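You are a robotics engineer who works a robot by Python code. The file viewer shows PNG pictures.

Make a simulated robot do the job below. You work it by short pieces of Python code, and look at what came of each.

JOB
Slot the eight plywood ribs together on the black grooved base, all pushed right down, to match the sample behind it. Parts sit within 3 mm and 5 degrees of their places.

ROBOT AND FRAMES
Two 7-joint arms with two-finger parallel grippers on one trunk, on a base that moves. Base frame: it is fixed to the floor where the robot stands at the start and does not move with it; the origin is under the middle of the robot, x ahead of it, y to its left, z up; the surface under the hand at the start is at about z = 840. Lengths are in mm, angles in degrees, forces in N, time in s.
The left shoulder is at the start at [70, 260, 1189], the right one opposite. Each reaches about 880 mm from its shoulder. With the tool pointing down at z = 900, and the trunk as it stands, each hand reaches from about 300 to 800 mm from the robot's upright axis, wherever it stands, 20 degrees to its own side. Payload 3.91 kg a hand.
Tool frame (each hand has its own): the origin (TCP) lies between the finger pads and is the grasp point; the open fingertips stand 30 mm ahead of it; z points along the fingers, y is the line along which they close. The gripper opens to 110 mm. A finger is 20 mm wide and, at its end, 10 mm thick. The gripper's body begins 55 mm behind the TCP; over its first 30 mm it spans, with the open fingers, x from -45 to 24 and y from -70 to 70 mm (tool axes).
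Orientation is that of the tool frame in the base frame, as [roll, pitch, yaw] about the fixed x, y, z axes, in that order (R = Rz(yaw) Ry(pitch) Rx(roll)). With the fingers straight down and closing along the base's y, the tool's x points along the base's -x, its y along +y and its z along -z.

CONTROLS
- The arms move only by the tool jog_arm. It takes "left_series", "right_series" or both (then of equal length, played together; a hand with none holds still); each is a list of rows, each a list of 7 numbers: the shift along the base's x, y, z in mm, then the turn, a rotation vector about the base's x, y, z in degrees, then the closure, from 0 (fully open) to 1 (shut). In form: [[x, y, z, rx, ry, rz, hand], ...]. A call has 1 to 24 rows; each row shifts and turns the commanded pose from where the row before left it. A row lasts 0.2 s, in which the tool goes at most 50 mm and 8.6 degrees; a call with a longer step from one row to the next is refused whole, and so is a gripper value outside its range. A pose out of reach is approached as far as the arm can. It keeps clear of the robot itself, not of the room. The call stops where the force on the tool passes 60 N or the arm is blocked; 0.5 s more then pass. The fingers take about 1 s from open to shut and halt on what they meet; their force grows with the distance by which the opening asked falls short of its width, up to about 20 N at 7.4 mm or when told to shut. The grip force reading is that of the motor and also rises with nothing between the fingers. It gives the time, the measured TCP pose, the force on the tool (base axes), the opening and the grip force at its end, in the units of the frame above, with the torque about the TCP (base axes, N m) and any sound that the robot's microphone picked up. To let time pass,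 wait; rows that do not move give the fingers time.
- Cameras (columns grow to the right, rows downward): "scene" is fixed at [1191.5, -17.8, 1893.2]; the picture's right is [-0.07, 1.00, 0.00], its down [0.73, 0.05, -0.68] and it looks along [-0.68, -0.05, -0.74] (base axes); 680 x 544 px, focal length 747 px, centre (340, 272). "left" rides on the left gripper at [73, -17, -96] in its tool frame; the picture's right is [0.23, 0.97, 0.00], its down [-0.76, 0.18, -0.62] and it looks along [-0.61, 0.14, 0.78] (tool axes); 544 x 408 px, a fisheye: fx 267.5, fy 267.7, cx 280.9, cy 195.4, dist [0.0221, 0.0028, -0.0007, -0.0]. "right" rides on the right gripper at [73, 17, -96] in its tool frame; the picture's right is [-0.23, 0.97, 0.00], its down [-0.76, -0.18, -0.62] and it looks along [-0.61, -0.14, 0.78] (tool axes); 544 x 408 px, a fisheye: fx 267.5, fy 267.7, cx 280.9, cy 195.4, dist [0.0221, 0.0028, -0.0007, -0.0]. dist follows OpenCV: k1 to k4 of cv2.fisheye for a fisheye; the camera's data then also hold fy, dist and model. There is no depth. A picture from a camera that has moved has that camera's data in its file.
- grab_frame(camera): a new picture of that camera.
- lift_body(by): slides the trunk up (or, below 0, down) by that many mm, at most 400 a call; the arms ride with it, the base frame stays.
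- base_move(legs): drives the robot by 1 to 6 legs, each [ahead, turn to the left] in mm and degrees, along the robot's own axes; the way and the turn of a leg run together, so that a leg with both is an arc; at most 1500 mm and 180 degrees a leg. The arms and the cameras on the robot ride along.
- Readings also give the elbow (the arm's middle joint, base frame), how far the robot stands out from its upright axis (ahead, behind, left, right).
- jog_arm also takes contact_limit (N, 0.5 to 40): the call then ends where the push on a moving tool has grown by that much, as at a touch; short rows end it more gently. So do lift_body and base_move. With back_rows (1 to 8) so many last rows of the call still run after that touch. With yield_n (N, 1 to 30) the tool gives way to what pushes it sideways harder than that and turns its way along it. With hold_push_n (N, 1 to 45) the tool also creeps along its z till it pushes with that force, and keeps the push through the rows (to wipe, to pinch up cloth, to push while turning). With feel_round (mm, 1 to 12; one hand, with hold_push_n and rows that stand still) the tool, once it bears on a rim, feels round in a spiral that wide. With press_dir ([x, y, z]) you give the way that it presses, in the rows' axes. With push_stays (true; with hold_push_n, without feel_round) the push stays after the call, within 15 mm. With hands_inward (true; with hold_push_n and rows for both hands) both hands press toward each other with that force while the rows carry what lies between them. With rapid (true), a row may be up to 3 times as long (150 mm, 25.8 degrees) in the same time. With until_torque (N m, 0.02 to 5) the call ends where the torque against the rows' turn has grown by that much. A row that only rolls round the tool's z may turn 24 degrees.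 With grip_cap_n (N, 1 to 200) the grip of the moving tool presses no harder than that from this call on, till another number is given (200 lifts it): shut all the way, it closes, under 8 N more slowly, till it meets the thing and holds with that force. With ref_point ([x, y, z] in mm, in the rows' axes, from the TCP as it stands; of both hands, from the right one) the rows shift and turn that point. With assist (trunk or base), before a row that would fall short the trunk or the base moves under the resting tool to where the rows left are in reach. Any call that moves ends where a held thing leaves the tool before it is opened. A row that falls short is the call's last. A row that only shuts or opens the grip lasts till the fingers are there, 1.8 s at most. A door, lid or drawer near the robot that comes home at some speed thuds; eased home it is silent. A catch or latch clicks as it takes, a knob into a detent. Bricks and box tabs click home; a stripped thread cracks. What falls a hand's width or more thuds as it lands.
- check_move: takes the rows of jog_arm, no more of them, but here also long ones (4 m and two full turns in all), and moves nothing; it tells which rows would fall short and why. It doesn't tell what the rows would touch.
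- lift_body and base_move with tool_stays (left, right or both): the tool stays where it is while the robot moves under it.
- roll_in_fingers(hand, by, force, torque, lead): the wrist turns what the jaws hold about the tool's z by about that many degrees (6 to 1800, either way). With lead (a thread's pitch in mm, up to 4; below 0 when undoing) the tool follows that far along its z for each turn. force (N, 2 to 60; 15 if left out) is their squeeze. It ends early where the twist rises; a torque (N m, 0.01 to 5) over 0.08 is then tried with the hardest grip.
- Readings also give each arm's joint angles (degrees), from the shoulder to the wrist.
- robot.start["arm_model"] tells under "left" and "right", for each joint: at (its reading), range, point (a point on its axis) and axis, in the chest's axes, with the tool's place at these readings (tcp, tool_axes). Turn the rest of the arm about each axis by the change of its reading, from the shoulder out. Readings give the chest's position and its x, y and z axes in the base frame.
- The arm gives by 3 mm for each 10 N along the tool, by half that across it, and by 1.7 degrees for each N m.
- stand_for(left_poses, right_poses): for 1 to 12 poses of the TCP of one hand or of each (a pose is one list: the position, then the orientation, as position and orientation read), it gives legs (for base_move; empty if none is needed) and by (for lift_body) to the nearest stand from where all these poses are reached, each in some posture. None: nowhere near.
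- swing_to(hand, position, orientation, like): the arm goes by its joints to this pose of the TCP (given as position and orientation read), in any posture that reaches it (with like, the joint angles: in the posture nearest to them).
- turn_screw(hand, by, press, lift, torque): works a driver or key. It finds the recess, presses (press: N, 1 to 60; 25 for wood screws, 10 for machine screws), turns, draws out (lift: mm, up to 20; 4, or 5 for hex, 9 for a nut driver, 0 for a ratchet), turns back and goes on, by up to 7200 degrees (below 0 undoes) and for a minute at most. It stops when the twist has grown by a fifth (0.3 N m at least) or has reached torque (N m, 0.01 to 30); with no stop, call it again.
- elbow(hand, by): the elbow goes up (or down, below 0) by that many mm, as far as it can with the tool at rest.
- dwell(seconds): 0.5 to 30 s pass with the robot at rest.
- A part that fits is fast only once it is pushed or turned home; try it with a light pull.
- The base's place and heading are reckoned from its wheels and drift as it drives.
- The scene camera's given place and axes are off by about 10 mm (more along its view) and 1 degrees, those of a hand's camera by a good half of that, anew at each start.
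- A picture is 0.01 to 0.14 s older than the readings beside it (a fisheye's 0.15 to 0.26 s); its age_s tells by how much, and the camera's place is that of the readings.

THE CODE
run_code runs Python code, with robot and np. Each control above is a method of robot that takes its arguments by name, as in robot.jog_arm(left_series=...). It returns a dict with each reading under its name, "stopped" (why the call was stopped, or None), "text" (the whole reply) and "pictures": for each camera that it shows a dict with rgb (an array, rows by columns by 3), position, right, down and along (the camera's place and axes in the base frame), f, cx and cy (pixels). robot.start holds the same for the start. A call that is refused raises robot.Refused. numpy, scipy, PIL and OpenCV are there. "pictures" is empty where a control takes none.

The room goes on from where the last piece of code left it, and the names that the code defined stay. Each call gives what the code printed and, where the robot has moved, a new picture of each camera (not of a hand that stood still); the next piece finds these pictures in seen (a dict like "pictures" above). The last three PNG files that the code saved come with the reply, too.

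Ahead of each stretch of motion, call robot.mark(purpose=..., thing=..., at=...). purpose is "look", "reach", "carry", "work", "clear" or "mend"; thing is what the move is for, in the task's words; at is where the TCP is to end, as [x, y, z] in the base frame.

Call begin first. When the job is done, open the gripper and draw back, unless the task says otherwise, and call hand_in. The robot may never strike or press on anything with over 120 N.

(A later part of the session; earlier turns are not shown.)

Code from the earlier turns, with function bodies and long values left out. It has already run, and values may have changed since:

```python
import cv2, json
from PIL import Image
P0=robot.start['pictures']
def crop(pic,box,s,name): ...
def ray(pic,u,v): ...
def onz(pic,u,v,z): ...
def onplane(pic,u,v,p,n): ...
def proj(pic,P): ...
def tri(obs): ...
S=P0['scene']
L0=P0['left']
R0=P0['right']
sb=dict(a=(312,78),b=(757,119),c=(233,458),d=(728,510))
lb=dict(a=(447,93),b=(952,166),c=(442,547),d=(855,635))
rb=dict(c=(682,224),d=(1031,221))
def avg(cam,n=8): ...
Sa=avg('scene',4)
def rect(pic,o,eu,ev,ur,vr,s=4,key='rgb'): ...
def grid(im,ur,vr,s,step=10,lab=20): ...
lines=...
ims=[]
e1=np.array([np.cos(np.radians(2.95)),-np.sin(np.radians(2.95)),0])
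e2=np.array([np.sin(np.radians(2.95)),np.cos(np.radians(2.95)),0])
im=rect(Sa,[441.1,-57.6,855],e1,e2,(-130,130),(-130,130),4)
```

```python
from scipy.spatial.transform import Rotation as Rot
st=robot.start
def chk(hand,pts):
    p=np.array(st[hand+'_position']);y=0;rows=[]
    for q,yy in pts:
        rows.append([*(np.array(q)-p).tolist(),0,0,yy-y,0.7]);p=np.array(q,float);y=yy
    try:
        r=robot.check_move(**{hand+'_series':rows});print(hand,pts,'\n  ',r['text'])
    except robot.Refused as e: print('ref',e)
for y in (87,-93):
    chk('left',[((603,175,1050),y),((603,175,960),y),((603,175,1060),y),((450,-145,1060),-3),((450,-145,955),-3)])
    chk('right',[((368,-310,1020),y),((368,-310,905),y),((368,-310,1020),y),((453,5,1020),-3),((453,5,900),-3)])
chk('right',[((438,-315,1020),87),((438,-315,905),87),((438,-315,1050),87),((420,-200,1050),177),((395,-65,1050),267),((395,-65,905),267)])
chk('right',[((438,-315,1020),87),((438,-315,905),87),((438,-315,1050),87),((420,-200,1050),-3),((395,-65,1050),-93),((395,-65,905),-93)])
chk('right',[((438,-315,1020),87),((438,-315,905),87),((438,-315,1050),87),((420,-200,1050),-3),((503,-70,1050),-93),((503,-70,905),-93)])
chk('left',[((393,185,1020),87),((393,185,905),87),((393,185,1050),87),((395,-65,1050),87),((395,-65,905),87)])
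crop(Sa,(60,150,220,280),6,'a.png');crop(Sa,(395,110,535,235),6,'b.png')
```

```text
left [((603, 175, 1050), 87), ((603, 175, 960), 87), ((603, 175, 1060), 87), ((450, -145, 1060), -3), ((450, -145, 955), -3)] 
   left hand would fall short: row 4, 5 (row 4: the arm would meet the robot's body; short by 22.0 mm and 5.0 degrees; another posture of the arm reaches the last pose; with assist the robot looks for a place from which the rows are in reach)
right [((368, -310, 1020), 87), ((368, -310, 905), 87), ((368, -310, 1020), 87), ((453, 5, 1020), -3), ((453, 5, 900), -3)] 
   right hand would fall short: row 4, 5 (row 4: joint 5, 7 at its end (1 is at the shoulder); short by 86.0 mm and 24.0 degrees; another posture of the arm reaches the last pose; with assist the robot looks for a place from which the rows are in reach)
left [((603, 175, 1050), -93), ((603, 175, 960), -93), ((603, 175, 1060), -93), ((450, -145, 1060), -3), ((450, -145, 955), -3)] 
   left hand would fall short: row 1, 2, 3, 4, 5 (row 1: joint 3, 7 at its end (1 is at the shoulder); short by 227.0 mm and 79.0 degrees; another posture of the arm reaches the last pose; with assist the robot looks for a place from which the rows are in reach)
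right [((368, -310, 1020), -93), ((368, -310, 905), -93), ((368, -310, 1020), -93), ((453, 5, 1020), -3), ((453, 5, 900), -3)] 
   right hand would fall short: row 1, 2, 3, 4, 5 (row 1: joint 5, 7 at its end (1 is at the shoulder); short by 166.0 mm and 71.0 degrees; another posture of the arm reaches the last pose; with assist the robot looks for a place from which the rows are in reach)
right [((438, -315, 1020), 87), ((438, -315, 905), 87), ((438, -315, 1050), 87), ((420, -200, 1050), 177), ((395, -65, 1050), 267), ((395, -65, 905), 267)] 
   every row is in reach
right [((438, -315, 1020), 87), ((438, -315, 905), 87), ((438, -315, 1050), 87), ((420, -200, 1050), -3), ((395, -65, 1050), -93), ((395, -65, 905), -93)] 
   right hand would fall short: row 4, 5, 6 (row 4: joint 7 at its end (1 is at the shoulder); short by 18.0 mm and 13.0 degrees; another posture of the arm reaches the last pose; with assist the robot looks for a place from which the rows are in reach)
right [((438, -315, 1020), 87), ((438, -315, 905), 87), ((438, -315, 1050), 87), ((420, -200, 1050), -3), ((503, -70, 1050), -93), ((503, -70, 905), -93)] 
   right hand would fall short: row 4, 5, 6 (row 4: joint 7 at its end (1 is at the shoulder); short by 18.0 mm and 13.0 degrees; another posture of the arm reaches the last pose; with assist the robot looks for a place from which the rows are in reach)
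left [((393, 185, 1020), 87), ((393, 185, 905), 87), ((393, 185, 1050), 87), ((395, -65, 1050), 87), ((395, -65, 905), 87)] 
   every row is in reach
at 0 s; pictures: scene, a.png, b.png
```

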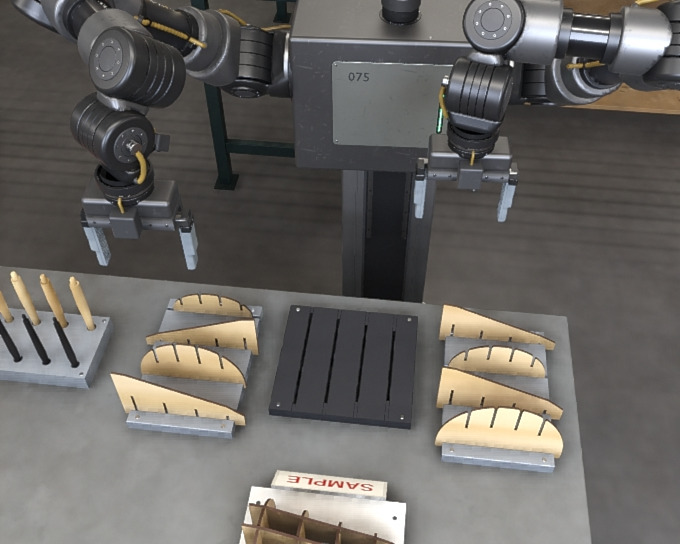

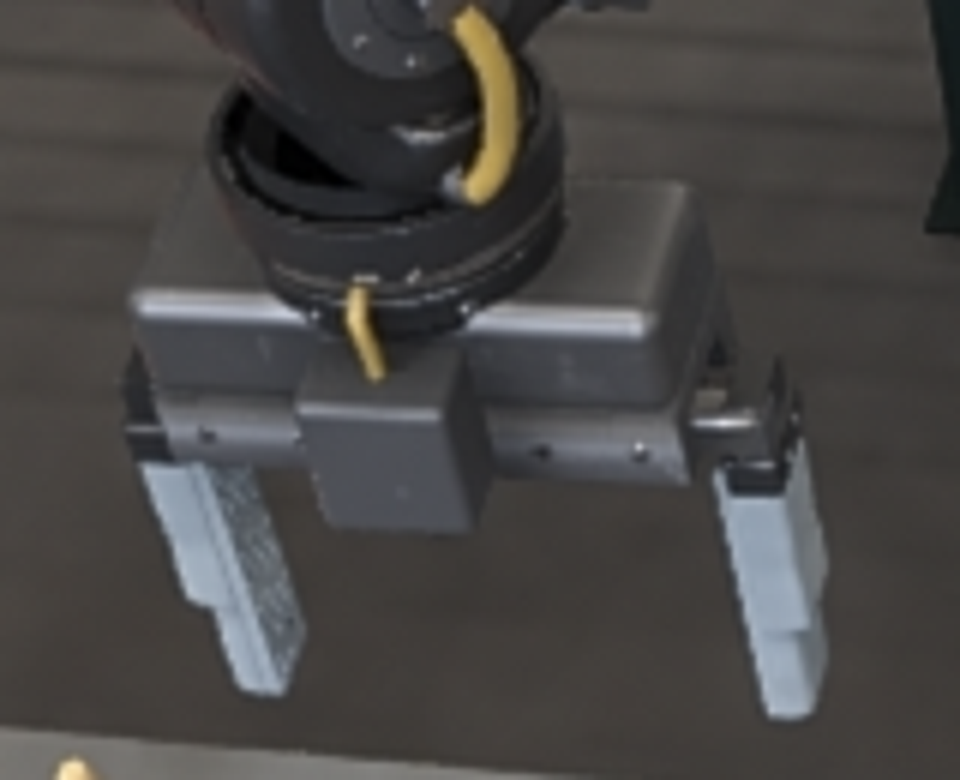

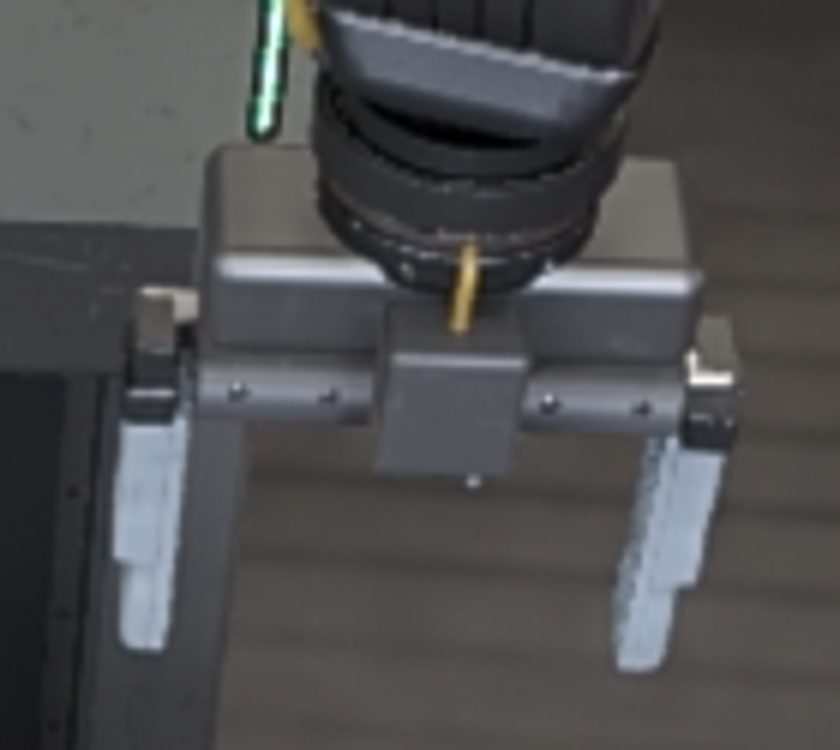

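```python
from scipy.optimize import least_squares
AM=robot.start['arm_model']
def fk(hand,q,chest=np.array([0,0,1189.])):
    m=AM[hand];R=np.eye(3);t=np.zeros(3);pts=[]
    for i in range(7):
        a=np.array(m['axis'][i]);p=np.array(m['point'][i]);pts.append(R@p+t+chest)
        Ri=Rot.from_rotvec(a*np.radians(q[i]-m['at'][i])).as_matrix()
        t=t+R@(p-Ri@p);R=R@Ri
    return R@np.array(m['tcp'])+t+chest,R@np.array(m['tool_axes']).T,pts
RD=np.diag([-1.,1,-1])
def Ryaw(y): return Rot.from_euler('z',y,degrees=True).as_matrix()@RD
def ik(hand,p,y,q0,dz=0):
    rg=np.array(AM[hand]['range']);mid=rg.mean(1);hw=(rg[:,1]-rg[:,0])/2
    def f(q):
        P,R,_=fk(hand,q,np.array([0,0,1189.+dz]))
        return np.r_[P-p,300*Rot.from_matrix(R@Ryaw(y).T).as_rotvec(),3*((q-mid)/hw)**3]
    lo=rg[:,0].copy();hi=rg[:,1].copy();lo[6]=-400;hi[6]=400
    r=least_squares(f,np.clip(q0,lo+.1,hi-.1),bounds=(lo,hi),max_nfev=60)
    return r.x,np.linalg.norm(r.fun[:6]),fk(hand,r.x,np.array([0,0,1189.+dz]))[2][3]
for dz in (0,120):
  print('dz',dz)
  for hand,pts in (('right',[((368,-310,1020),87),((368,-310,905),87),((453,5,980),-3),((453,5,900),-3),((508,-320,940),87),((448,-95,940),-3),((578,-322,915),87),((470,-70,915),87)]),
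                 ('left',[((603,175,1050),87),((603,175,960),87),((450,-145,1060),-3),((450,-145,955),-3),((462,185,920),87),((450,-45,920),-3),((393,185,905),87),((395,-65,905),87)])):
    q=np.array(AM[hand]['at'])
    for p,y in pts:
        q,e,el=ik(hand,np.array(p),y,q,dz);print(hand,p,y,q,round(e,1),el)
```

```text
dz 0
right (368, -310, 1020) 87 [ 131.1   48.  -123.2  140.8  -69.1   16.    90.9] 0.1 [ 286.1 -523.9 1355.6]
right (368, -310, 905) 87 [ 109.5   47.5 -124.2  137.7  -67.2   -5.1   88.2] 0.1 [ 334.2 -521.9 1264.5]
right (453, 5, 980) -3 [ 110.5   -1.  -106.5  101.6  -69.4   16.8  195.6] 0.1 [ 426.7 -223.6 1313.5]
right (453, 5, 900) -3 [  99.4   -1.8 -108.3   98.7  -70.2    6.6  193.1] 0.1 [ 443.6 -218.6 1241.4]
right (508, -320, 940) 87 [ 112.3   40.3 -123.8  107.1  -67.1   10.7   67. ] 0.0 [ 358.8 -485.  1289.1]
right (448, -95, 940) -3 [ 107.9   12.6 -112.2  114.5  -66.5    8.7  193.3] 0.1 [ 430.7 -314.4 1293.6]
right (578, -322, 915) 87 [ 105.8   33.5 -123.2   87.1  -66.3   14.3   55.7] 0.0 [ 391.7 -447.3 1262.8]
right (470, -70, 915) 87 [ 106.8    7.3 -117.1  106.5  -61.6    9.3  100.5] 0.0 [ 436.5 -280.4 1285.4]
left (603, 175, 1050) 87 [ 121.3   11.7 -128.6   80.1  -64.1   35.4 -117. ] 0.0 [ 400.5  313.4 1367.9]
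left (603, 175, 960) 87 [ 110.4   13.6 -125.    80.7  -63.3   24.3 -116.4] 0.0 [ 426.3  324.5 1302.9]
left (450, -145, 1060) -3 [ 125.1  -23.  -111.8   75.3  -61.8   39.9 -170.8] 0.5 [ 352.2   85.9 1373.4]
left (450, -145, 955) -3 [ 105.9  -23.  -106.6   72.9  -72.1   20.6 -176. ] 0.7 [ 396.   85. 1273.]
left (462, 185, 920) 87 [ 108.9   24.2 -120.1  117.1  -62.8    5.7  -93.4] 0.0 [ 411.8  391.1 1289.5]
left (450, -45, 920) -3 [ 110.4  -10.7 -119.3   96.1  -55.1   16.6 -166.2] 0.1 [ 418.8  163.1 1302.7]
left (393, 185, 905) 87 [ 107.4   24.2 -120.3  131.4  -62.5   -2.4  -80.7] 0.0 [ 414.3  390.9 1280.9]
left (395, -65, 905) 87 [ 105.2  -12.9 -112.   101.6  -62.3    9.6  -69. ] 0.0 [ 422.6  147.6 1272.7]
dz 120
right (368, -310, 1020) 87 [ 108.5   47.5 -124.1  137.4  -67.2   -5.9   87.9] 0.1 [ 335.5 -521.8 1379.9]
right (368, -310, 905) 87 [  84.7   47.7 -117.9  125.5  -65.2  -20.8   77. ] 0.0 [ 342.  -521.7 1269.5]
right (453, 5, 980) -3 [  93.6   -2.1 -108.7   95.8  -70.9    1.7  190.6] 0.1 [ 446.8 -217.1 1322.6]
right (453, 5, 900) -3 [  81.1   -2.2 -107.8   87.1  -72.1   -7.9  182.4] 0.1 [ 440.8 -215.8 1241.8]
right (508, -320, 940) 87 [  92.5   40.4 -117.2   99.3  -64.5   -2.1   60.9] 0.0 [ 376.1 -484.4 1308.6]
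right (448, -95, 940) -3 [  89.8   12.1 -112.5  106.   -68.3   -6.3  185.8] 0.1 [ 445.8 -311.  1295.8]
right (578, -322, 915) 87 [  87.7   32.8 -115.1   77.3  -63.8    3.7   48.8] 0.0 [ 402.2 -441.5 1282.6]
right (470, -70, 915) 87 [  89.3    6.6 -117.3   96.7  -62.8   -3.8   92.3] 0.0 [ 448.7 -276.2 1290.2]
left (603, 175, 1050) 87 [ 106.6   13.8 -124.1   79.7  -63.1   21.  -116.9] 0.0 [ 432.7  325.7 1399.3]
left (603, 175, 960) 87 [  94.8   13.5 -121.2   73.6  -62.2   12.6 -121. ] 0.0 [ 444.   322.8 1324.5]
left (450, -145, 1060) -3 [ 102.9  -23.  -105.7   71.9  -73.7   17.7 -177.2] 0.7 [ 399.8   84.9 1376.2]
left (450, -145, 955) -3 [  81.3  -23.   -97.3   60.2  -82.4   -5.  -189.6] 2.2 [ 401.6   84.1 1254.5]
left (462, 185, 920) 87 [  90.6   23.7 -118.9  107.6  -62.4   -7.8 -101.2] 0.0 [ 427.3  387.7 1297.6]
left (450, -45, 920) -3 [  93.7  -12.7 -123.9   86.8  -55.5    5.4 -172.9] 0.1 [ 433.7  152.2 1315.1]
left (393, 185, 905) 87 [  87.6   24.2 -120.5  119.9  -63.1  -17.   -90.7] 0.0 [ 425.1  390.7 1278.7]
left (395, -65, 905) 87 [  85.8  -13.5 -115.2   90.6  -65.8   -4.4  -78.9] 0.0 [ 429.2  144.7 1269.3]
at 0 s; pictures: none, as the robot has not moved
```

```python
import pickle
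last={k:v for k,v in robot.start.items() if k not in('pictures','arm_model')}
def pose(hand,r=None):
    r=r or last
    return np.array(r[hand+'_position'],float),Rot.from_euler('xyz',r[hand+'_orientation'],degrees=True).as_matrix()
clo={'left':0.,'right':0.}
VIEWS=[]
def snap(tag,cams=('left','right'),n=6):
    out={}
    for c in cams:
        p=avg(c,n);p['cam']=c;p['tag']=tag;p['state']=dict(last);p['id']=len(VIEWS);VIEWS.append(p);out[c]=p
        print('view',p['id'],c,tag)
    return out
snap('start',('left','right','scene'))
def show(r,hands=('left','right')):
    print('t',r['time_s'],'stopped',r['stopped'])
    for h in hands:
        if h+'_position' in r: print(' ',h,r[h+'_position'],r[h+'_orientation'],'F',r[h+'_wrist_force'],'T',r[h+'_wrist_torque'],'w',r[h+'_grip_width'],r[h+'_finger_force'])
    ex=[l for l in r['text'].split('\n') if not l.startswith(('left_','right_','time_s','trunk','robot x','stands','chest','at '))]
    if ex: print('  ',ex)
def ease(n):
    t=np.arange(1,n+1)/n; return 0.35*t+0.65*(0.5-0.5*np.cos(np.pi*t))
def rows_to(hand,p,R=None,w=None,via=(),n=None,turn=(0,1),vmax=42,start=None):
    p0,R0=start or pose(hand)
    pts=np.array([p0,*via,p],float)
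    if len(pts)>2:
        for _ in range(4):
            q=[pts[0]]
            for a,b in zip(pts[:-1],pts[1:]): q+= [.75*a+.25*b,.25*a+.75*b]
            pts=np.array(q+[pts[-1]])
    s=np.r_[0,np.cumsum(np.linalg.norm(np.diff(pts,axis=0),axis=1))]+np.arange(len(pts))*1e-9
    rv=np.zeros(3) if R is None else Rot.from_matrix(R@R0.T).as_rotvec(degrees=True)
    if n is None: n=int(max(2,np.ceil(1.38*s[-1]/vmax),np.ceil(1.38*np.linalg.norm(rv)/8.3/(turn[1]-turn[0]))))
    e=np.r_[0,ease(n)]
    P=np.array([np.interp(e*s[-1],s,pts[:,i]) for i in range(3)]).T
    a=np.clip((e-turn[0])/(turn[1]-turn[0]),0,1)
    c1=clo[hand] if w is None else 1-w/110
    c=clo[hand]+(c1-clo[hand])*np.clip(e*1.3,0,1)
    return [[*(P[i+1]-P[i]).tolist(),*(rv*(a[i+1]-a[i])).tolist(),float(np.clip(c[i+1],0,1))] for i in range(n)]
LOG=[]
def jog(left=None,right=None,quiet=False,**kw):
    a={}
    if left is not None:a['left_series']=[[float(x) for x in r] for r in left]
    if right is not None:a['right_series']=[[float(x) for x in r] for r in right]
    r=robot.jog_arm(**a,**kw)
    if left is not None:clo['left']=left[-1][6]
    if right is not None:clo['right']=right[-1][6]
    last.update({k:v for k,v in r.items() if k!='pictures'});LOG.append((a,kw,dict(last)))
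    if not quiet: show(r,[h for h,s in(('left',left),('right',right)) if s is not None])
    return r
l=rows_to('left',[462,178,1010],Ryaw(87.2),32,n=15);r_=rows_to('right',[370,-310,1000],Ryaw(87.2),32,n=15)
print(robot.check_move(left_series=l,right_series=r_)['text'])
robot.mark(purpose='reach',thing='round plywood ribs in the two racks',at=[462,178,1010])
r=jog(l,r_);print(r['text'])
v=snap('hover1',('left','right','scene'))
crop(v['left'],(0,0,544,300),2.5,'a.png');crop(v['right'],(0,0,544,300),2.5,'b.png')
```

```text
view 0 left start
view 1 right start
view 2 scene start
every row is in reach
t 3.5 stopped None
  left [463.0, 177.0, 1009.4] [179.6, 0.0, -92.5] F [0.2, -0.2, 0.5] T [-0.01, 0.01, -0.04] w 31.8 0.1
  right [369.8, -308.8, 999.7] [-179.9, 0.2, -92.8] F [0.3, 0.3, 0.8] T [0.0, 0.04, 0.02] w 32.1 0.0
   ["left joints allow a turn about the tool's z of: [80.0, -260.0]", "right joints allow a turn about the tool's z of: [80.0, -260.0]"]
time_s: 3.5
left_position: [463.0, 177.0, 1009.4]
left_orientation: [179.6, 0.0, -92.5]
left_wrist_force: [0.2, -0.2, 0.5]
left_wrist_torque: [-0.01, 0.01, -0.04]
left_grip_width: 31.8
left_finger_force: 0.1
left_joint angles: [116.5, 25.8, -110.7, 117.9, -71.3, 17.2, -92.0]
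left_elbow: [389.7, 397.6, 1338.6]
right_position: [369.8, -308.8, 999.7]
right_orientation: [-179.9, 0.2, -92.8]
right_wrist_force: [0.3, 0.3, 0.8]
right_wrist_torque: [0.0, 0.04, 0.02]
right_grip_width: 32.1
right_finger_force: 0.0
right_joint angles: [129.8, 46.7, -127.2, 140.7, -65.9, 11.8, 90.5]
right_elbow: [294.0, -518.9, 1353.2]
left joints allow a turn about the tool's z of: [80.0, -260.0]
right joints allow a turn about the tool's z of: [80.0, -260.0]
trunk travel left (down, up): [-699.0, 241.0]
robot x, y, heading: [-2.8, 2.4, -0.0]
stands out: [520.0, 284.0, 470.0, 598.0]
chest position: [0.0, -0.9, 1189.0]
chest axes: [[1.0, 0.0, -0.0002], [0.0, 1.0, 0.0001], [0.0002, -0.0001, 1.0]]
view 3 left hover1
view 4 right hover1
view 5 scene hover1
at 4 s; pictures: scene, right, left, a.png, b.png
```

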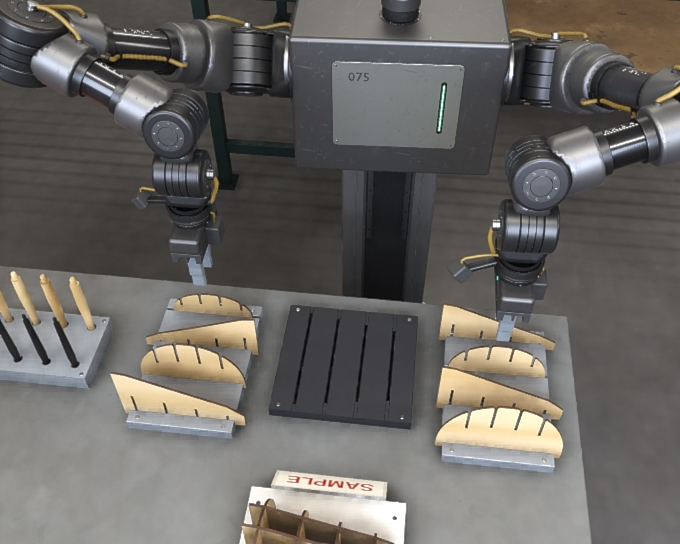

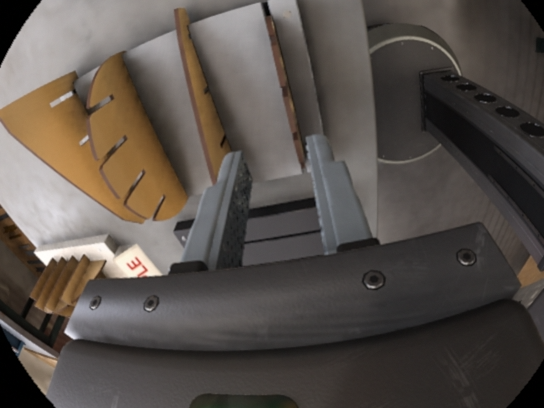

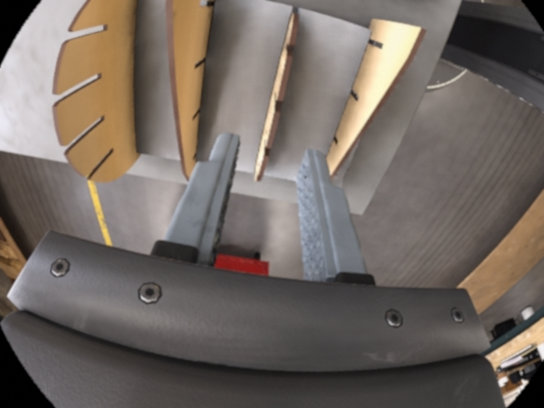

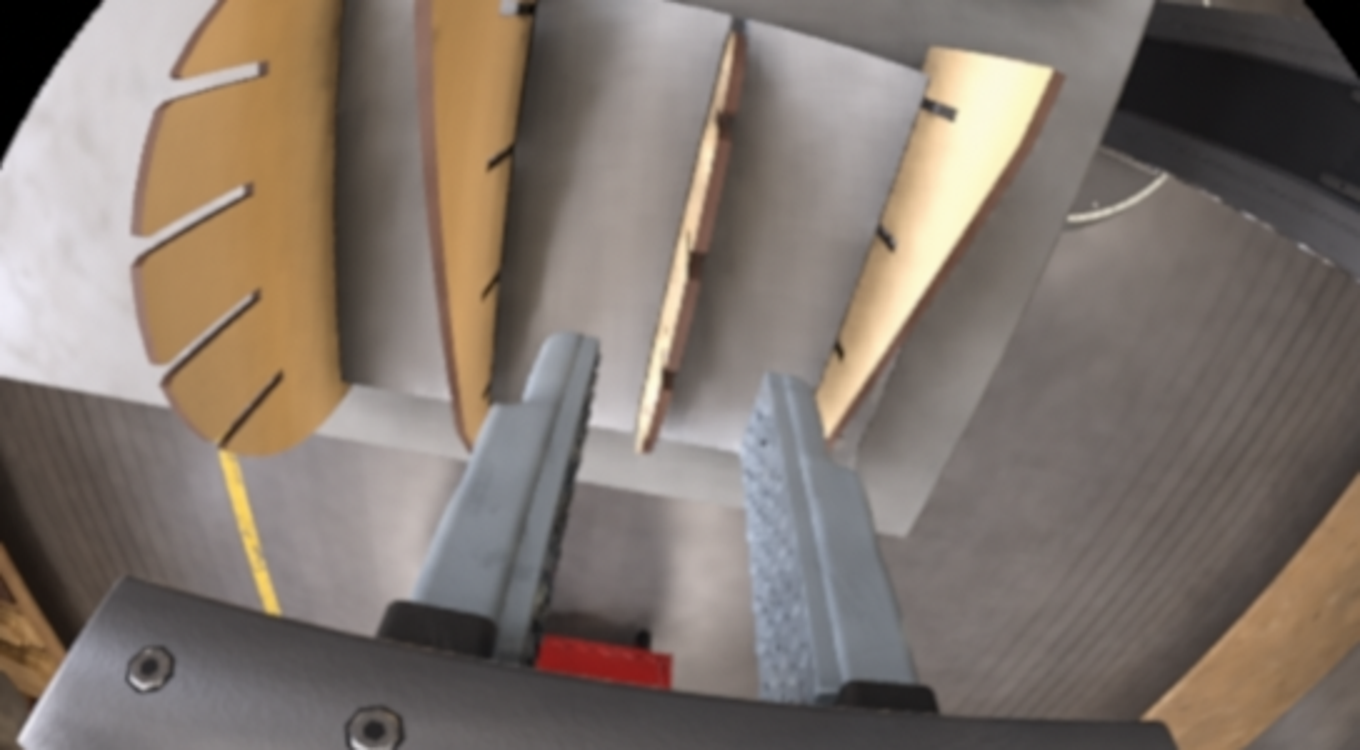

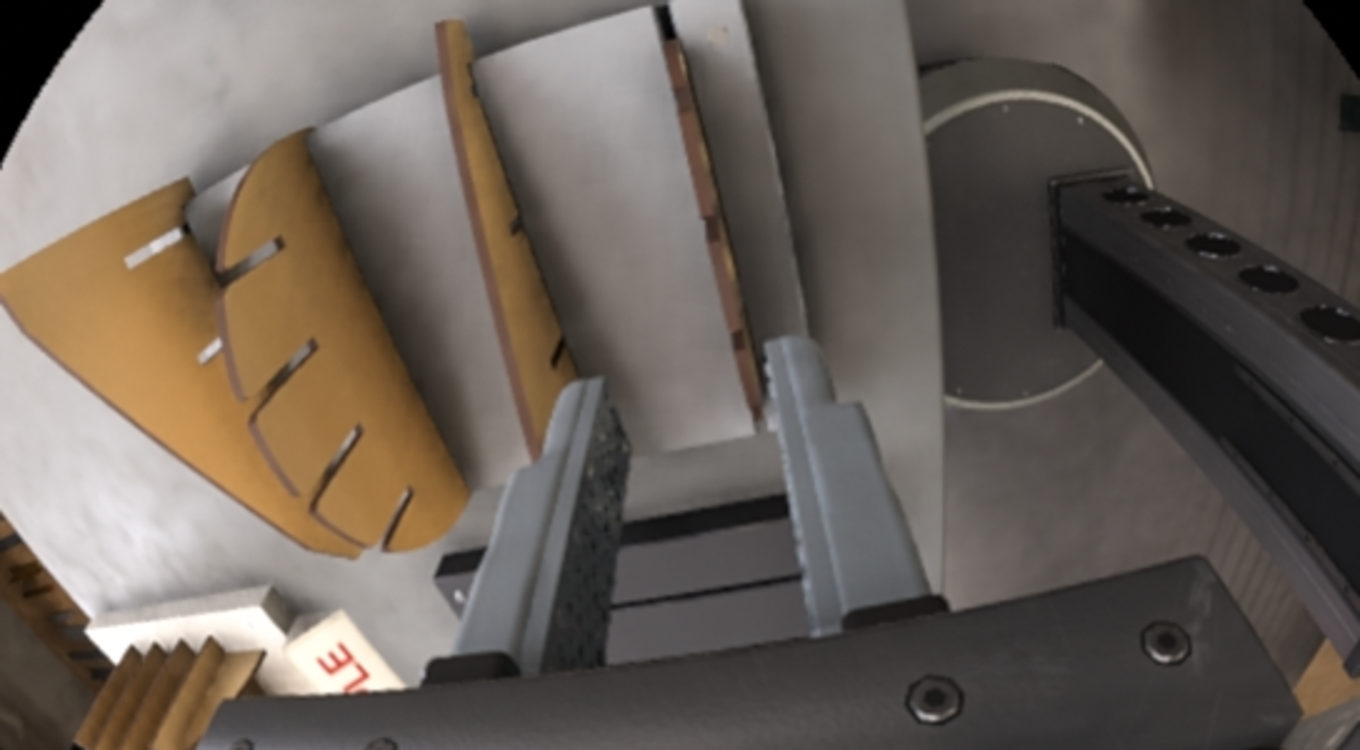

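```python
import time
PR={}  # name:(prior mean, sigma)
for c,(a,b) in dict(scene=(12,1.2),left=(5,.7),right=(5,.7)).items():
    for k in 'xyz': PR[f'{c}.t{k}']=(0,a);PR[f'{c}.r{k}']=(0,b)
    PR[f'{c}.f']=(0,.15)
for o,(x,y,z) in dict(B=(448,-68,858),RL=(497,180,860),RR=(472,-318,860)).items():
    PR[o+'.x']=(x,30);PR[o+'.y']=(y,30);PR[o+'.yaw']=(-2.7,3)
PR['B.z']=(858,10);PR['rack.z']=(860,10);PR['table.z']=(840,10)
PR.update({'t':(4,.5),'sw':(4.8,.6),'gw':(5,.7),'rgw':(5,.7),'rdepth':(12,2),'tab':(12,2),'pa':(36,.5),'pb':(50,.5),'a0':(96,1.5),'da':(8,.5),'H0':(112,2),'dH':(20,.7),
 'wl':(99,1.5),'gend':(.5,1),'rack.hw':(85,2),'rack.hl':(127,6),'rack.p':(70,1),'B.hx':(110,2),'B.hy':(114,2),'bolt':(100,2),'boltz':(1,1),'ch':(1.5,1),'chd':(4,2),'sc':(.3,1),
 'wt.hi':(111,3),'wt.lo':(29,3),'ws.hi':(94,3),'ws.lo':(19,3),'wtop':(0,1.5)})
KIND=dict(L4=0,R3=1,L2=2,R1=3,R4='wt',L3='wt',R2='ws',L1='ws')
for n in KIND:
    PR[n+'.rack.u']=(0,3);PR[n+'.rack.n']=(0,.3);PR[n+'.rack.lean']=(0,1.0);PR[n+'.rack.yaw']=(0,.15)
TH={k:float(v[0]) for k,v in PR.items()}
def Rz(d):
    c,s=np.cos(np.radians(d)),np.sin(np.radians(d));return np.array([[c,-s,0],[s,c,0],[0,0,1.]])
def Rv(*v): return Rot.from_rotvec(v,degrees=True).as_matrix()
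def hh(T,k,u): 
    return (T['H0']-k*T['dH'])*np.sqrt(np.maximum(0,1-(np.asarray(u)/(T['a0']-k*T['da']))**2))
def shape(T,kind):
    w=T['sw']/2;ch=T['ch'];cd=T['chd'];P=[]
    if isinstance(kind,int):
        a=T['a0']-kind*T['da'];tb=T['tab'];us=np.array([1.5,.5,-.5,-1.5])*T['pa'];H=T['H0']-kind*T['dH']
        P=[(-a,0),(a,0)];prev=a
        def arc(u0,u1,n):
            an=np.linspace(np.arccos(np.clip(u0/a,-1,1)),np.arccos(np.clip(u1/a,-1,1)),n);return list(zip(a*np.cos(an),tb+H*np.sin(an)))
        for i,u in enumerate(us):
            P+=arc(prev,u+w+ch,8 if i==0 else 4);b=tb+hh(T,kind,u)/2-T['sc']
            P+=[(u+w,tb+hh(T,kind,u+w+ch)-cd),(u+w,b),(u-w,b),(u-w,tb+hh(T,kind,u-w-ch)-cd)];prev=u-w-ch
        P+=arc(prev,-a,8)
    else:
        x=(.5 if kind=='wt' else 1.5)*T['pa'];us=np.array([-1.5,-.5,.5,1.5])*T['pb'];L=T['wl'];P=[(-L,0)]
        hs=[hh(T,k,x) for k in range(4)]
        for u,h in zip(us,hs): P+=[(u-w-ch,0),(u-w,cd),(u-w,h/2+T['sc']),(u+w,h/2+T['sc']),(u+w,cd),(u+w+ch,0)]
        P+=[(L,0),(L,T[kind+'.lo'])]+[(u,h+T['wtop']) for u,h in zip(us[::-1],hs[::-1])]+[(-L,T[kind+'.hi'])]
    return np.array(P,float)
UY=np.array([[0,0,1.],[1,0,0],[0,1,0]])   # u=+y, v=+z, n=+x
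UX=np.array([[1,0,0.],[0,0,-1],[0,1,0]])   # u=+x, v=+z, n=-y
WHERE={n:('rack',) for n in KIND}
for V in VIEWS: V['where']=dict(WHERE)
def toolpose(T,V,hand):
    p,R=pose(hand,V['state']);k=f"p{hand}{V['state'].get(hand+'_stamp',V['state']['time_s'])}"
    if k+'.x' in T: return p+[T[k+'.x'],T[k+'.y'],T[k+'.z']],Rv(T[k+'.rx'],T[k+'.ry'],T[k+'.rz'])@R
    return p,R
def ribpose(T,n,wh,V=None):
    if wh[0]=='rack':
        o='R'+n[0];R=Rz(T[o+'.yaw']);i=int(n[1])-2.5;k=n+'.rack.'
        p=np.array([T[o+'.x'],T[o+'.y'],T['rack.z']-T['rdepth']])+R@[i*T['rack.p']+T[k+'n'],T[k+'u'],0]
        return p,R@Rz(T[k+'yaw'])@Rv(0,T[k+'lean'],0)@(Rz(180) if n=='R2' else np.eye(3))@UY
    if wh[0]=='base':
        R=Rz(T['B.yaw']);k=n+'.base.';c=np.array([T['B.x'],T['B.y'],T['B.z']])
        if isinstance(KIND[n],int):
            return c+R@[T[k+'u'],(KIND[n]-1.5)*T['pb']+T[k+'n'],-T['tab']+T[k+'z']],R@Rz(T[k+'yaw'])@Rv(T[k+'lean'],T[k+'pitch'],0)@UX
        return c+R@[(wh[1]-1.5)*T['pa']+T[k+'n'],T[k+'u'],T[k+'z']],R@Rz(T[k+'yaw'])@Rv(T[k+'pitch'],T[k+'lean'],0)@UY
    if wh[0]=='hand':
        _,hand,p0,R0_,k=wh;p,R=toolpose(T,V,hand)
        D=Rv(T[k+'.rx'],T[k+'.ry'],T[k+'.rz'])
        return p+R@(D@p0+[T[k+'.x'],T[k+'.y'],T[k+'.z']]),R@D@R0_
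MOUNT={}
for c in('left','right'):
    ps=[];Rs=[]
    for V in VIEWS:
        if V['cam']==c:
            p,R=pose(c,V['state']);ps.append(R.T@(V['position']-p));Rs.append(R.T@np.array([V['right'],V['down'],V['along']]).T)
    print(c,np.array(ps).round(2).tolist(),Rot.from_matrix(Rs[0]@Rs[1].T).as_rotvec(degrees=True).round(3).tolist())
    MOUNT[c]=(np.mean(ps,0),Rot.from_matrix(Rs).mean().as_matrix())
def cam(T,V):
    c=V['cam'];R=np.array([V['right'],V['down'],V['along']]).T;p=np.array(V['position'],float)
    if c!='scene':
        p0,R0_=pose(c,V['state']);p1,R1=toolpose(T,V,c);D=R1@R0_.T;R=D@R;p=p1+D@(p-p0)
    p=p+R@[T[c+'.tx'],T[c+'.ty'],T[c+'.tz']];R=R@Rv(T[c+'.rx'],T[c+'.ry'],T[c+'.rz'])
    s=1+T[c+'.f']/100
    o=dict(position=p,right=R[:,0],down=R[:,1],along=R[:,2],f=V['f']*s,cx=V['cx']+T.get(c+'.cx',0),cy=V['cy']+T.get(c+'.cy',0),rgb=V['rgb'],rgbf=V['rgbf'])
    if 'model' in V:o.update(model=V['model'],fy=V['fy']*s,dist=V['dist'])
    return o
def fpt(T,spec):
    n,what,side=spec
    if n=='B':
        return np.array([T['B.x'],T['B.y'],T['B.z']+T['boltz']])+Rz(T['B.yaw'])@[what*T['bolt'],side*T.get('bolty',T['bolt']),0]
    p,R=ribpose(T,n,('rack',));k=KIND[n]
    if isinstance(what,int): u=(what-1.5)*T['pa'];v=T['tab']+hh(T,k,u)/2-T['sc']
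    else: u,v=dict(tb=(-T['wl'],0),tt=(-T['wl'],T[k+'.hi']),lb=(T['wl'],0))[what]
    return p+R@[u,v,side*T['t']/2]
PT=[]
def add(vid,org,s,items):
    for spec,(u,v) in items: PT.append((vid,spec,np.array([org[0]+u/s,org[1]+v/s])))
sl=lambda n,side,l:[((n,i,side),q) for i,q in enumerate(l)]
add(3,(0,0),2.5,sl('L4',-1,[(265,68),(252,190),(259,296),(283,375)])+[(('L1','tb',1),(931,46)),(('L1','tt',1),(1055,68))])
add(0,(220,30),5,sl('L4',-1,[(209,860),(311,902),(413,923),(509,927)])+[(('L3','tb',-1),(150,573)),(('L3','tt',-1),(113,765)),(('L1','tb',-1),(258,177)),(('L1','tt',-1),(246,248))])
add(2,(410,280),5,sl('L4',1,[(283,741),(406,740),(527,751),(646,779)])+sl('L2',1,[(277,404),(392,399),(503,409),(608,434)])+[(('L1','tb',1),(146,297)),(('L1','tt',1),(168,124)),(('L3','tb',1),(133,637)),(('L3','tt',1),(162,438))])
add(4,(0,0),2.5,sl('R3',-1,[(283,243),(317,344),(360,428),(410,489)])+[(('R4','tb',-1),(190,178)),(('R2','lb',1),(463,20)),(('B',1,-1),(460,598))])
add(1,(190,0),3.5,sl('R3',-1,[(203,220),(296,202),(388,187),(478,172)])+[(('R4','tb',-1),(162,360)),(('R4','tt',-1),(122,455)),(('R4','lb',-1),(582,296)),(('B',1,-1),(682,224)),(('B',1,1),(1031,221))])
add(2,(90,270),5,sl('R3',1,[(338,464),(441,459),(549,469),(662,495)])+sl('R1',1,[(460,175),(554,169),(656,178),(757,202)])+[(('R4','tb',1),(180,715)),(('R4','tt',1),(103,518)),(('R4','lb',1),(778,777)),(('R2','tb',-1),(843,423)),(('R2','tt',-1),(819,251)),(('R2','lb',-1),(287,372))])
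sg=dict(a=(-1,-1),b=(-1,1),c=(1,-1),d=(1,1))
add(2,(220,290),4,[(('B',*sg[k]),sb[k]) for k in sb]);add(0,(0,0),4,[(('B',*sg[k]),lb[k]) for k in lb])
keys=list(PR);mu=np.array([PR[k][0] for k in keys],float);sd=np.array([PR[k][1] for k in keys],float)
def f(x):
    T=dict(zip(keys,mu+x*sd));C={i:cam(T,VIEWS[i]) for i in range(5)}
    return np.r_[np.concatenate([(proj(C[i],fpt(T,s))[0]-q)/.5 for i,s,q in PT]),x]
t0=time.time();res=least_squares(f,np.zeros(len(keys)),max_nfev=8);TH=dict(zip(keys,mu+res.x*sd));print(time.time()-t0)
e=res.fun[:2*len(PT)]*.5;print('rms',e.std(),abs(e).max())
cov=np.sqrt(np.diag(np.linalg.inv(res.jac.T@res.jac)))*sd
print('; '.join(f'{k} {TH[k]:.2f}±{c:.2f}' for k,c in zip(keys,cov)))
```

```text
left [[73.2, -16.57, -95.27], [70.52, -14.22, -96.6]] [-0.275, 0.094, -0.313]
right [[73.4, 17.4, -95.3], [70.88, 18.78, -95.68]] [0.063, -0.146, 0.134]
1.6170661449432373
rms 0.26889497975492427 0.718084171548071
scene.tx -0.68±4.59; scene.rx -0.14±0.23; scene.ty -3.00±5.38; scene.ry -0.13±0.20; scene.tz -4.03±3.32; scene.rz 0.59±0.08; scene.f -0.00±0.15; left.tx 6.20±1.30; left.rx -0.35±0.15; left.ty -0.28±2.09; left.ry -0.13±0.19; left.tz 6.76±2.53; left.rz 0.54±0.17; left.f -0.06±0.14; right.tx 2.79±1.16; right.rx 0.71±0.22; right.ty 2.52±2.22; right.ry -0.20±0.18; right.tz -1.25±2.53; right.rz 0.32±0.12; right.f -0.03±0.14; B.x 448.70±0.64; B.y -62.27±0.55; B.yaw -3.47±0.15; RL.x 494.01±0.77; RL.y 187.09±1.62; RL.yaw -3.17±0.28; RR.x 463.73±0.60; RR.y -313.22±1.57; RR.yaw -3.35±0.19; B.z 862.71±3.27; rack.z 863.36±3.61; table.z 840.00±10.00; t 4.12±0.45; sw 4.80±0.60; gw 5.00±0.70; rgw 5.00±0.70; rdepth 11.87±1.96; tab 12.59±1.19; pa 35.94±0.12; pb 50.00±0.50; a0 96.26±1.18; da 7.98±0.47; H0 112.11±1.76; dH 20.04±0.60; wl 99.08±0.29; gend 0.50±1.00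; rack.hw 85.00±2.00; rack.hl 127.00±6.00; rack.p 69.80±0.26; B.hx 110.00±2.00; B.hy 114.00±2.00; bolt 99.80±0.23; boltz 1.05±1.00; ch 1.50±1.00; chd 4.00±2.00; sc 0.15±0.92; wt.hi 110.83±0.86; wt.lo 29.00±3.00; ws.hi 93.23±1.00; ws.lo 19.00±3.00; wtop -0.00±1.50; L4.rack.u -1.78±1.60; L4.rack.n -0.02±0.29; L4.rack.lean -0.18±0.62; L4.rack.yaw 0.00±0.14; R3.rack.u -0.08±1.53; R3.rack.n 0.04±0.29; R3.rack.lean -0.07±0.48; R3.rack.yaw 0.02±0.14; L2.rack.u -1.40±1.57; L2.rack.n -0.00±0.29; L2.rack.lean -0.01±0.77; L2.rack.yaw 0.00±0.15; R1.rack.u -0.14±1.61; R1.rack.n -0.04±0.29; R1.rack.lean -0.29±0.87; R1.rack.yaw -0.00±0.15; R4.rack.u 3.69±1.56; R4.rack.n 0.01±0.28; R4.rack.lean 0.04±0.36; R4.rack.yaw -0.05±0.14; L3.rack.u 1.74±1.55; L3.rack.n -0.02±0.29; L3.rack.lean -0.27±0.40; L3.rack.yaw -0.01±0.14; R2.rack.u -3.43±1.54; R2.rack.n -0.01±0.28; R2.rack.lean -0.48±0.66; R2.rack.yaw 0.01±0.14; L1.rack.u 1.51±1.60; L1.rack.n 0.05±0.29; L1.rack.lean -0.34±0.33; L1.rack.yaw 0.02±0.15
at 4 s; pictures: none, as the robot has not moved
```

```python
np.set_printoptions(precision=3)
for c in('left','right'):
    print(c,'start',P0[c]['position'],VIEWS[0 if c=='left' else 1]['position'])
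    print(' reply',r['pictures'][c]['position'],r['pictures'][c]['along'])
    print(' snap',v[c]['position'],v[c]['along'])
    print(' seen',seen[c]['position'] if c in seen else None)
    for i in range(3):
        g=robot.grab_frame(camera=c)['pictures'][c];print(' now',g['position'],g['along'],g['age_s'],np.abs(g['rgb']-v[c]['rgbf']).mean())
    p,R=pose(c);print(R.T@(r['pictures'][c]['position']-p), v[c]['sd'],VIEWS[0 if c=='left' else 1]['sd'])
print(robot.check_move(left_series=[[0,0,0,0,0,0,clo['left']]]).keys())
```

```text
left start [ 300.4   83.6 1257.4] [ 300.4   83.6 1257.4]
Traceback (most recent call last):
  File "code9", line 5, in <module>
    print(' reply',r['pictures'][c]['position'],r['pictures'][c]['along'])
                   ~~~~~~~~~~~~~^^^
KeyError: 'left'
at 4 s; pictures: none, as the robot has not moved
```

```python
print(r['pictures'].keys(),seen.keys())
for c in('left','right'):
    print(c,' snap',v[c]['position'],v[c]['along'])
    print(' seen',seen[c]['position'] if c in seen else None)
    for i in range(3):
        g=robot.grab_frame(camera=c)['pictures'][c];print(' now',g['position'],g['along'],g['age_s'],np.abs(g['rgb']-v[c]['rgbf']).mean())
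    p,R=pose(c);print(R.T@(g['position']-p), v[c]['sd'],VIEWS[0 if c=='left' else 1]['sd'])
    for V in VIEWS:
        if V['cam']==c:
            p,R=pose(c,V['state']);print(V['position']-p, (R.T@np.array([V['right'],V['down'],V['along']]).T).T.ravel())
print(robot.check_move(left_series=[[0,0,0,0,0,0,clo['left']]]))
```

```text
dict_keys([]) dict_keys(['scene', 'right', 'left'])
left  snap [ 474.8  105.9 1105.9] [-0.117  0.614 -0.781]
 seen [ 474.8  105.9 1105.9]
 now [ 474.8  105.9 1105.9] [-0.117  0.614 -0.781] 0.17 5.579139233307702
 now [ 474.8  105.9 1105.9] [-0.117  0.614 -0.781] 0.17 1.5713167211328978
 now [ 474.8  105.9 1105.9] [-0.117  0.614 -0.781] 0.17 2.276507232795079
[ 70.518 -14.216 -96.602] 3.8390093620126984 4.192915602250408
[-73.2 -16.4  95.3] [ 0.23   0.973 -0.002 -0.761  0.179 -0.623 -0.606  0.145  0.782]
[ 11.8 -71.1  96.5] [ 0.225  0.974  0.003 -0.761  0.178 -0.624 -0.608  0.138  0.782]
right  snap [ 347.4 -379.  1095.1] [ 0.172  0.6   -0.782]
 seen [ 347.4 -379.  1095.1]
 now [ 347.4 -379.  1095.1] [ 0.172  0.6   -0.782] 0.217 7.005025611143151
 now [ 347.4 -379.  1095.1] [ 0.172  0.6   -0.782] 0.217 2.3182895400807384
 now [ 347.4 -379.  1095.1] [ 0.172  0.6   -0.782] 0.217 2.8956290849673203
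[ 70.877  18.777 -95.681] 3.981542185621992 2.351473751030732
[-73.4  17.4  95.3] [-0.229  0.974  0.001 -0.762 -0.179 -0.623 -0.606 -0.143  0.782]
[-22.4 -70.2  95.4] [-0.226  0.974 -0.    -0.764 -0.178 -0.621 -0.605 -0.141  0.784]
{'stopped': None, 'text': 'every row is in reach', 'every row is in reach': '', 'pictures': {}}
at 4 s; pictures: scene
```

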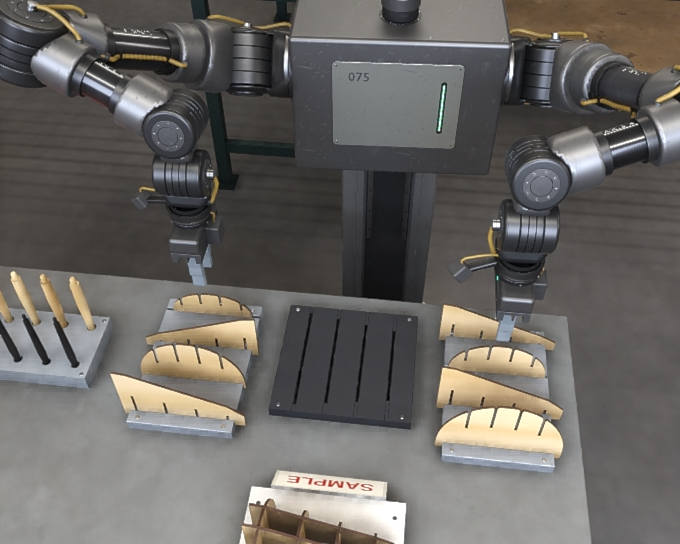

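```python
d=robot.dwell(seconds=0.5);print(d['text'])
for c in('left','right'):
    g=robot.grab_frame(camera=c)['pictures'][c];p,R=pose(c,d);print(g['position'],R.T@(g['position']-p))
    P,Rr,_=fk(c,d[c+'_joint angles']);print('fk',P,Rot.from_matrix(Rr).as_euler('xyz',degrees=True))
```

```text
time_s: 4.0
left_position: [463.0, 177.4, 1009.2]
left_orientation: [179.7, 0.0, -92.8]
left_wrist_force: [0.4, 0.1, -0.1]
left_mean force: [-0.16, -0.4, -0.16]
left_wrist_torque: [0.02, 0.01, 0.02]
left_grip_width: 31.8
left_finger_force: 0.0
left_joint angles: [116.5, 25.8, -110.7, 118.0, -71.3, 17.2, -92.1]
left_elbow: [388.3, 399.0, 1337.1]
right_position: [369.9, -309.2, 999.8]
right_orientation: [-179.9, 0.2, -92.8]
right_wrist_force: [-0.4, -0.7, 0.0]
right_mean force: [0.18, 0.05, 0.13]
right_wrist_torque: [-0.01, 0.0, 0.01]
right_grip_width: 32.1
right_finger_force: 0.1
right_joint angles: [129.8, 46.8, -127.2, 140.7, -65.9, 11.8, 90.5]
right_elbow: [294.0, -518.9, 1353.2]
trunk travel left (down, up): [-699.0, 241.0]
robot x, y, heading: [-2.8, 2.4, -0.0]
stands out: [519.0, 284.0, 471.0, 598.0]
chest position: [0.0, -0.9, 1188.9]
chest axes: [[1.0, 0.0, -0.0002], [0.0, 1.0, 0.0001], [0.0002, -0.0001, 1.0]]
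[ 474.7  106.3 1105.7] [ 70.444 -14.654 -96.578]
fk [ 461.494  178.444 1010.567] [179.758   0.028 -92.753]
[ 347.4 -379.3 1095.2] [ 70.782  18.882 -95.681]
fk [ 369.186 -309.302 1000.266] [-179.917    0.108  -92.806]
at 4 s; pictures: scene
```

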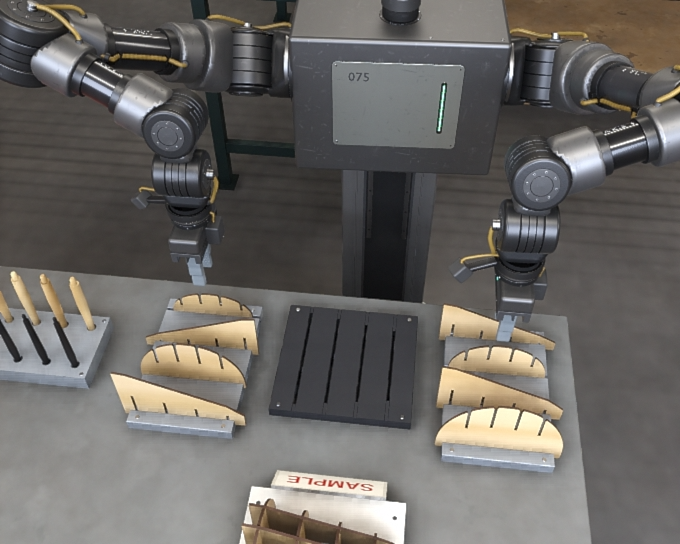

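```python
np.set_printoptions(precision=4)
for c in('left','right'):
    g=avg(c,6);print(c,v[c]['right'],v[c]['along'],'\n   ',g['right'],g['along'])
    a=v[c]['rgbf'].mean(2)[0:130,130:420];b=g['rgbf'].mean(2)[0:130,130:420]
    print(cv2.phaseCorrelate(a.copy(),b.copy(),cv2.createHanningWindow((290,130),cv2.CV_64F)))
    p,R=pose(c,d);print((R.T@np.array([g['right'],g['down'],g['along']]).T).T.ravel())
    p,R=pose(c);print((R.T@np.array([v[c]['right'],v[c]['down'],v[c]['along']]).T).T.ravel())
np.set_printoptions(precision=2)
```

```text
left [-0.9833 -0.1819  0.0037] [-0.1165  0.6141 -0.7806] 
    [-0.9836 -0.1806  0.0033] [-0.1154  0.6143 -0.7806]
((-0.051646757102986385, 0.6120902809441588), 1.0290683729693086)
[ 0.2284  0.9736  0.0018 -0.7605  0.1796 -0.6241 -0.6079  0.1412  0.7813]
[ 0.2246  0.9744  0.0031 -0.7612  0.1775 -0.6238 -0.6084  0.1377  0.7816]
right [-0.9617  0.2738 -0.0009] [ 0.1715  0.5997 -0.7816] 
    [-0.9614  0.275  -0.0006] [ 0.172   0.5994 -0.7817]
((-0.9985499118686221, 0.8787958346034941), 0.7636856868990423)
[-0.2277  0.9737 -0.0003 -0.7635 -0.1787 -0.6206 -0.6044 -0.1411  0.7841]
[-0.2265  0.9739 -0.     -0.7636 -0.1776 -0.6208 -0.6046 -0.1406  0.784 ]
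at 4 s; pictures: none, as the robot has not moved
```

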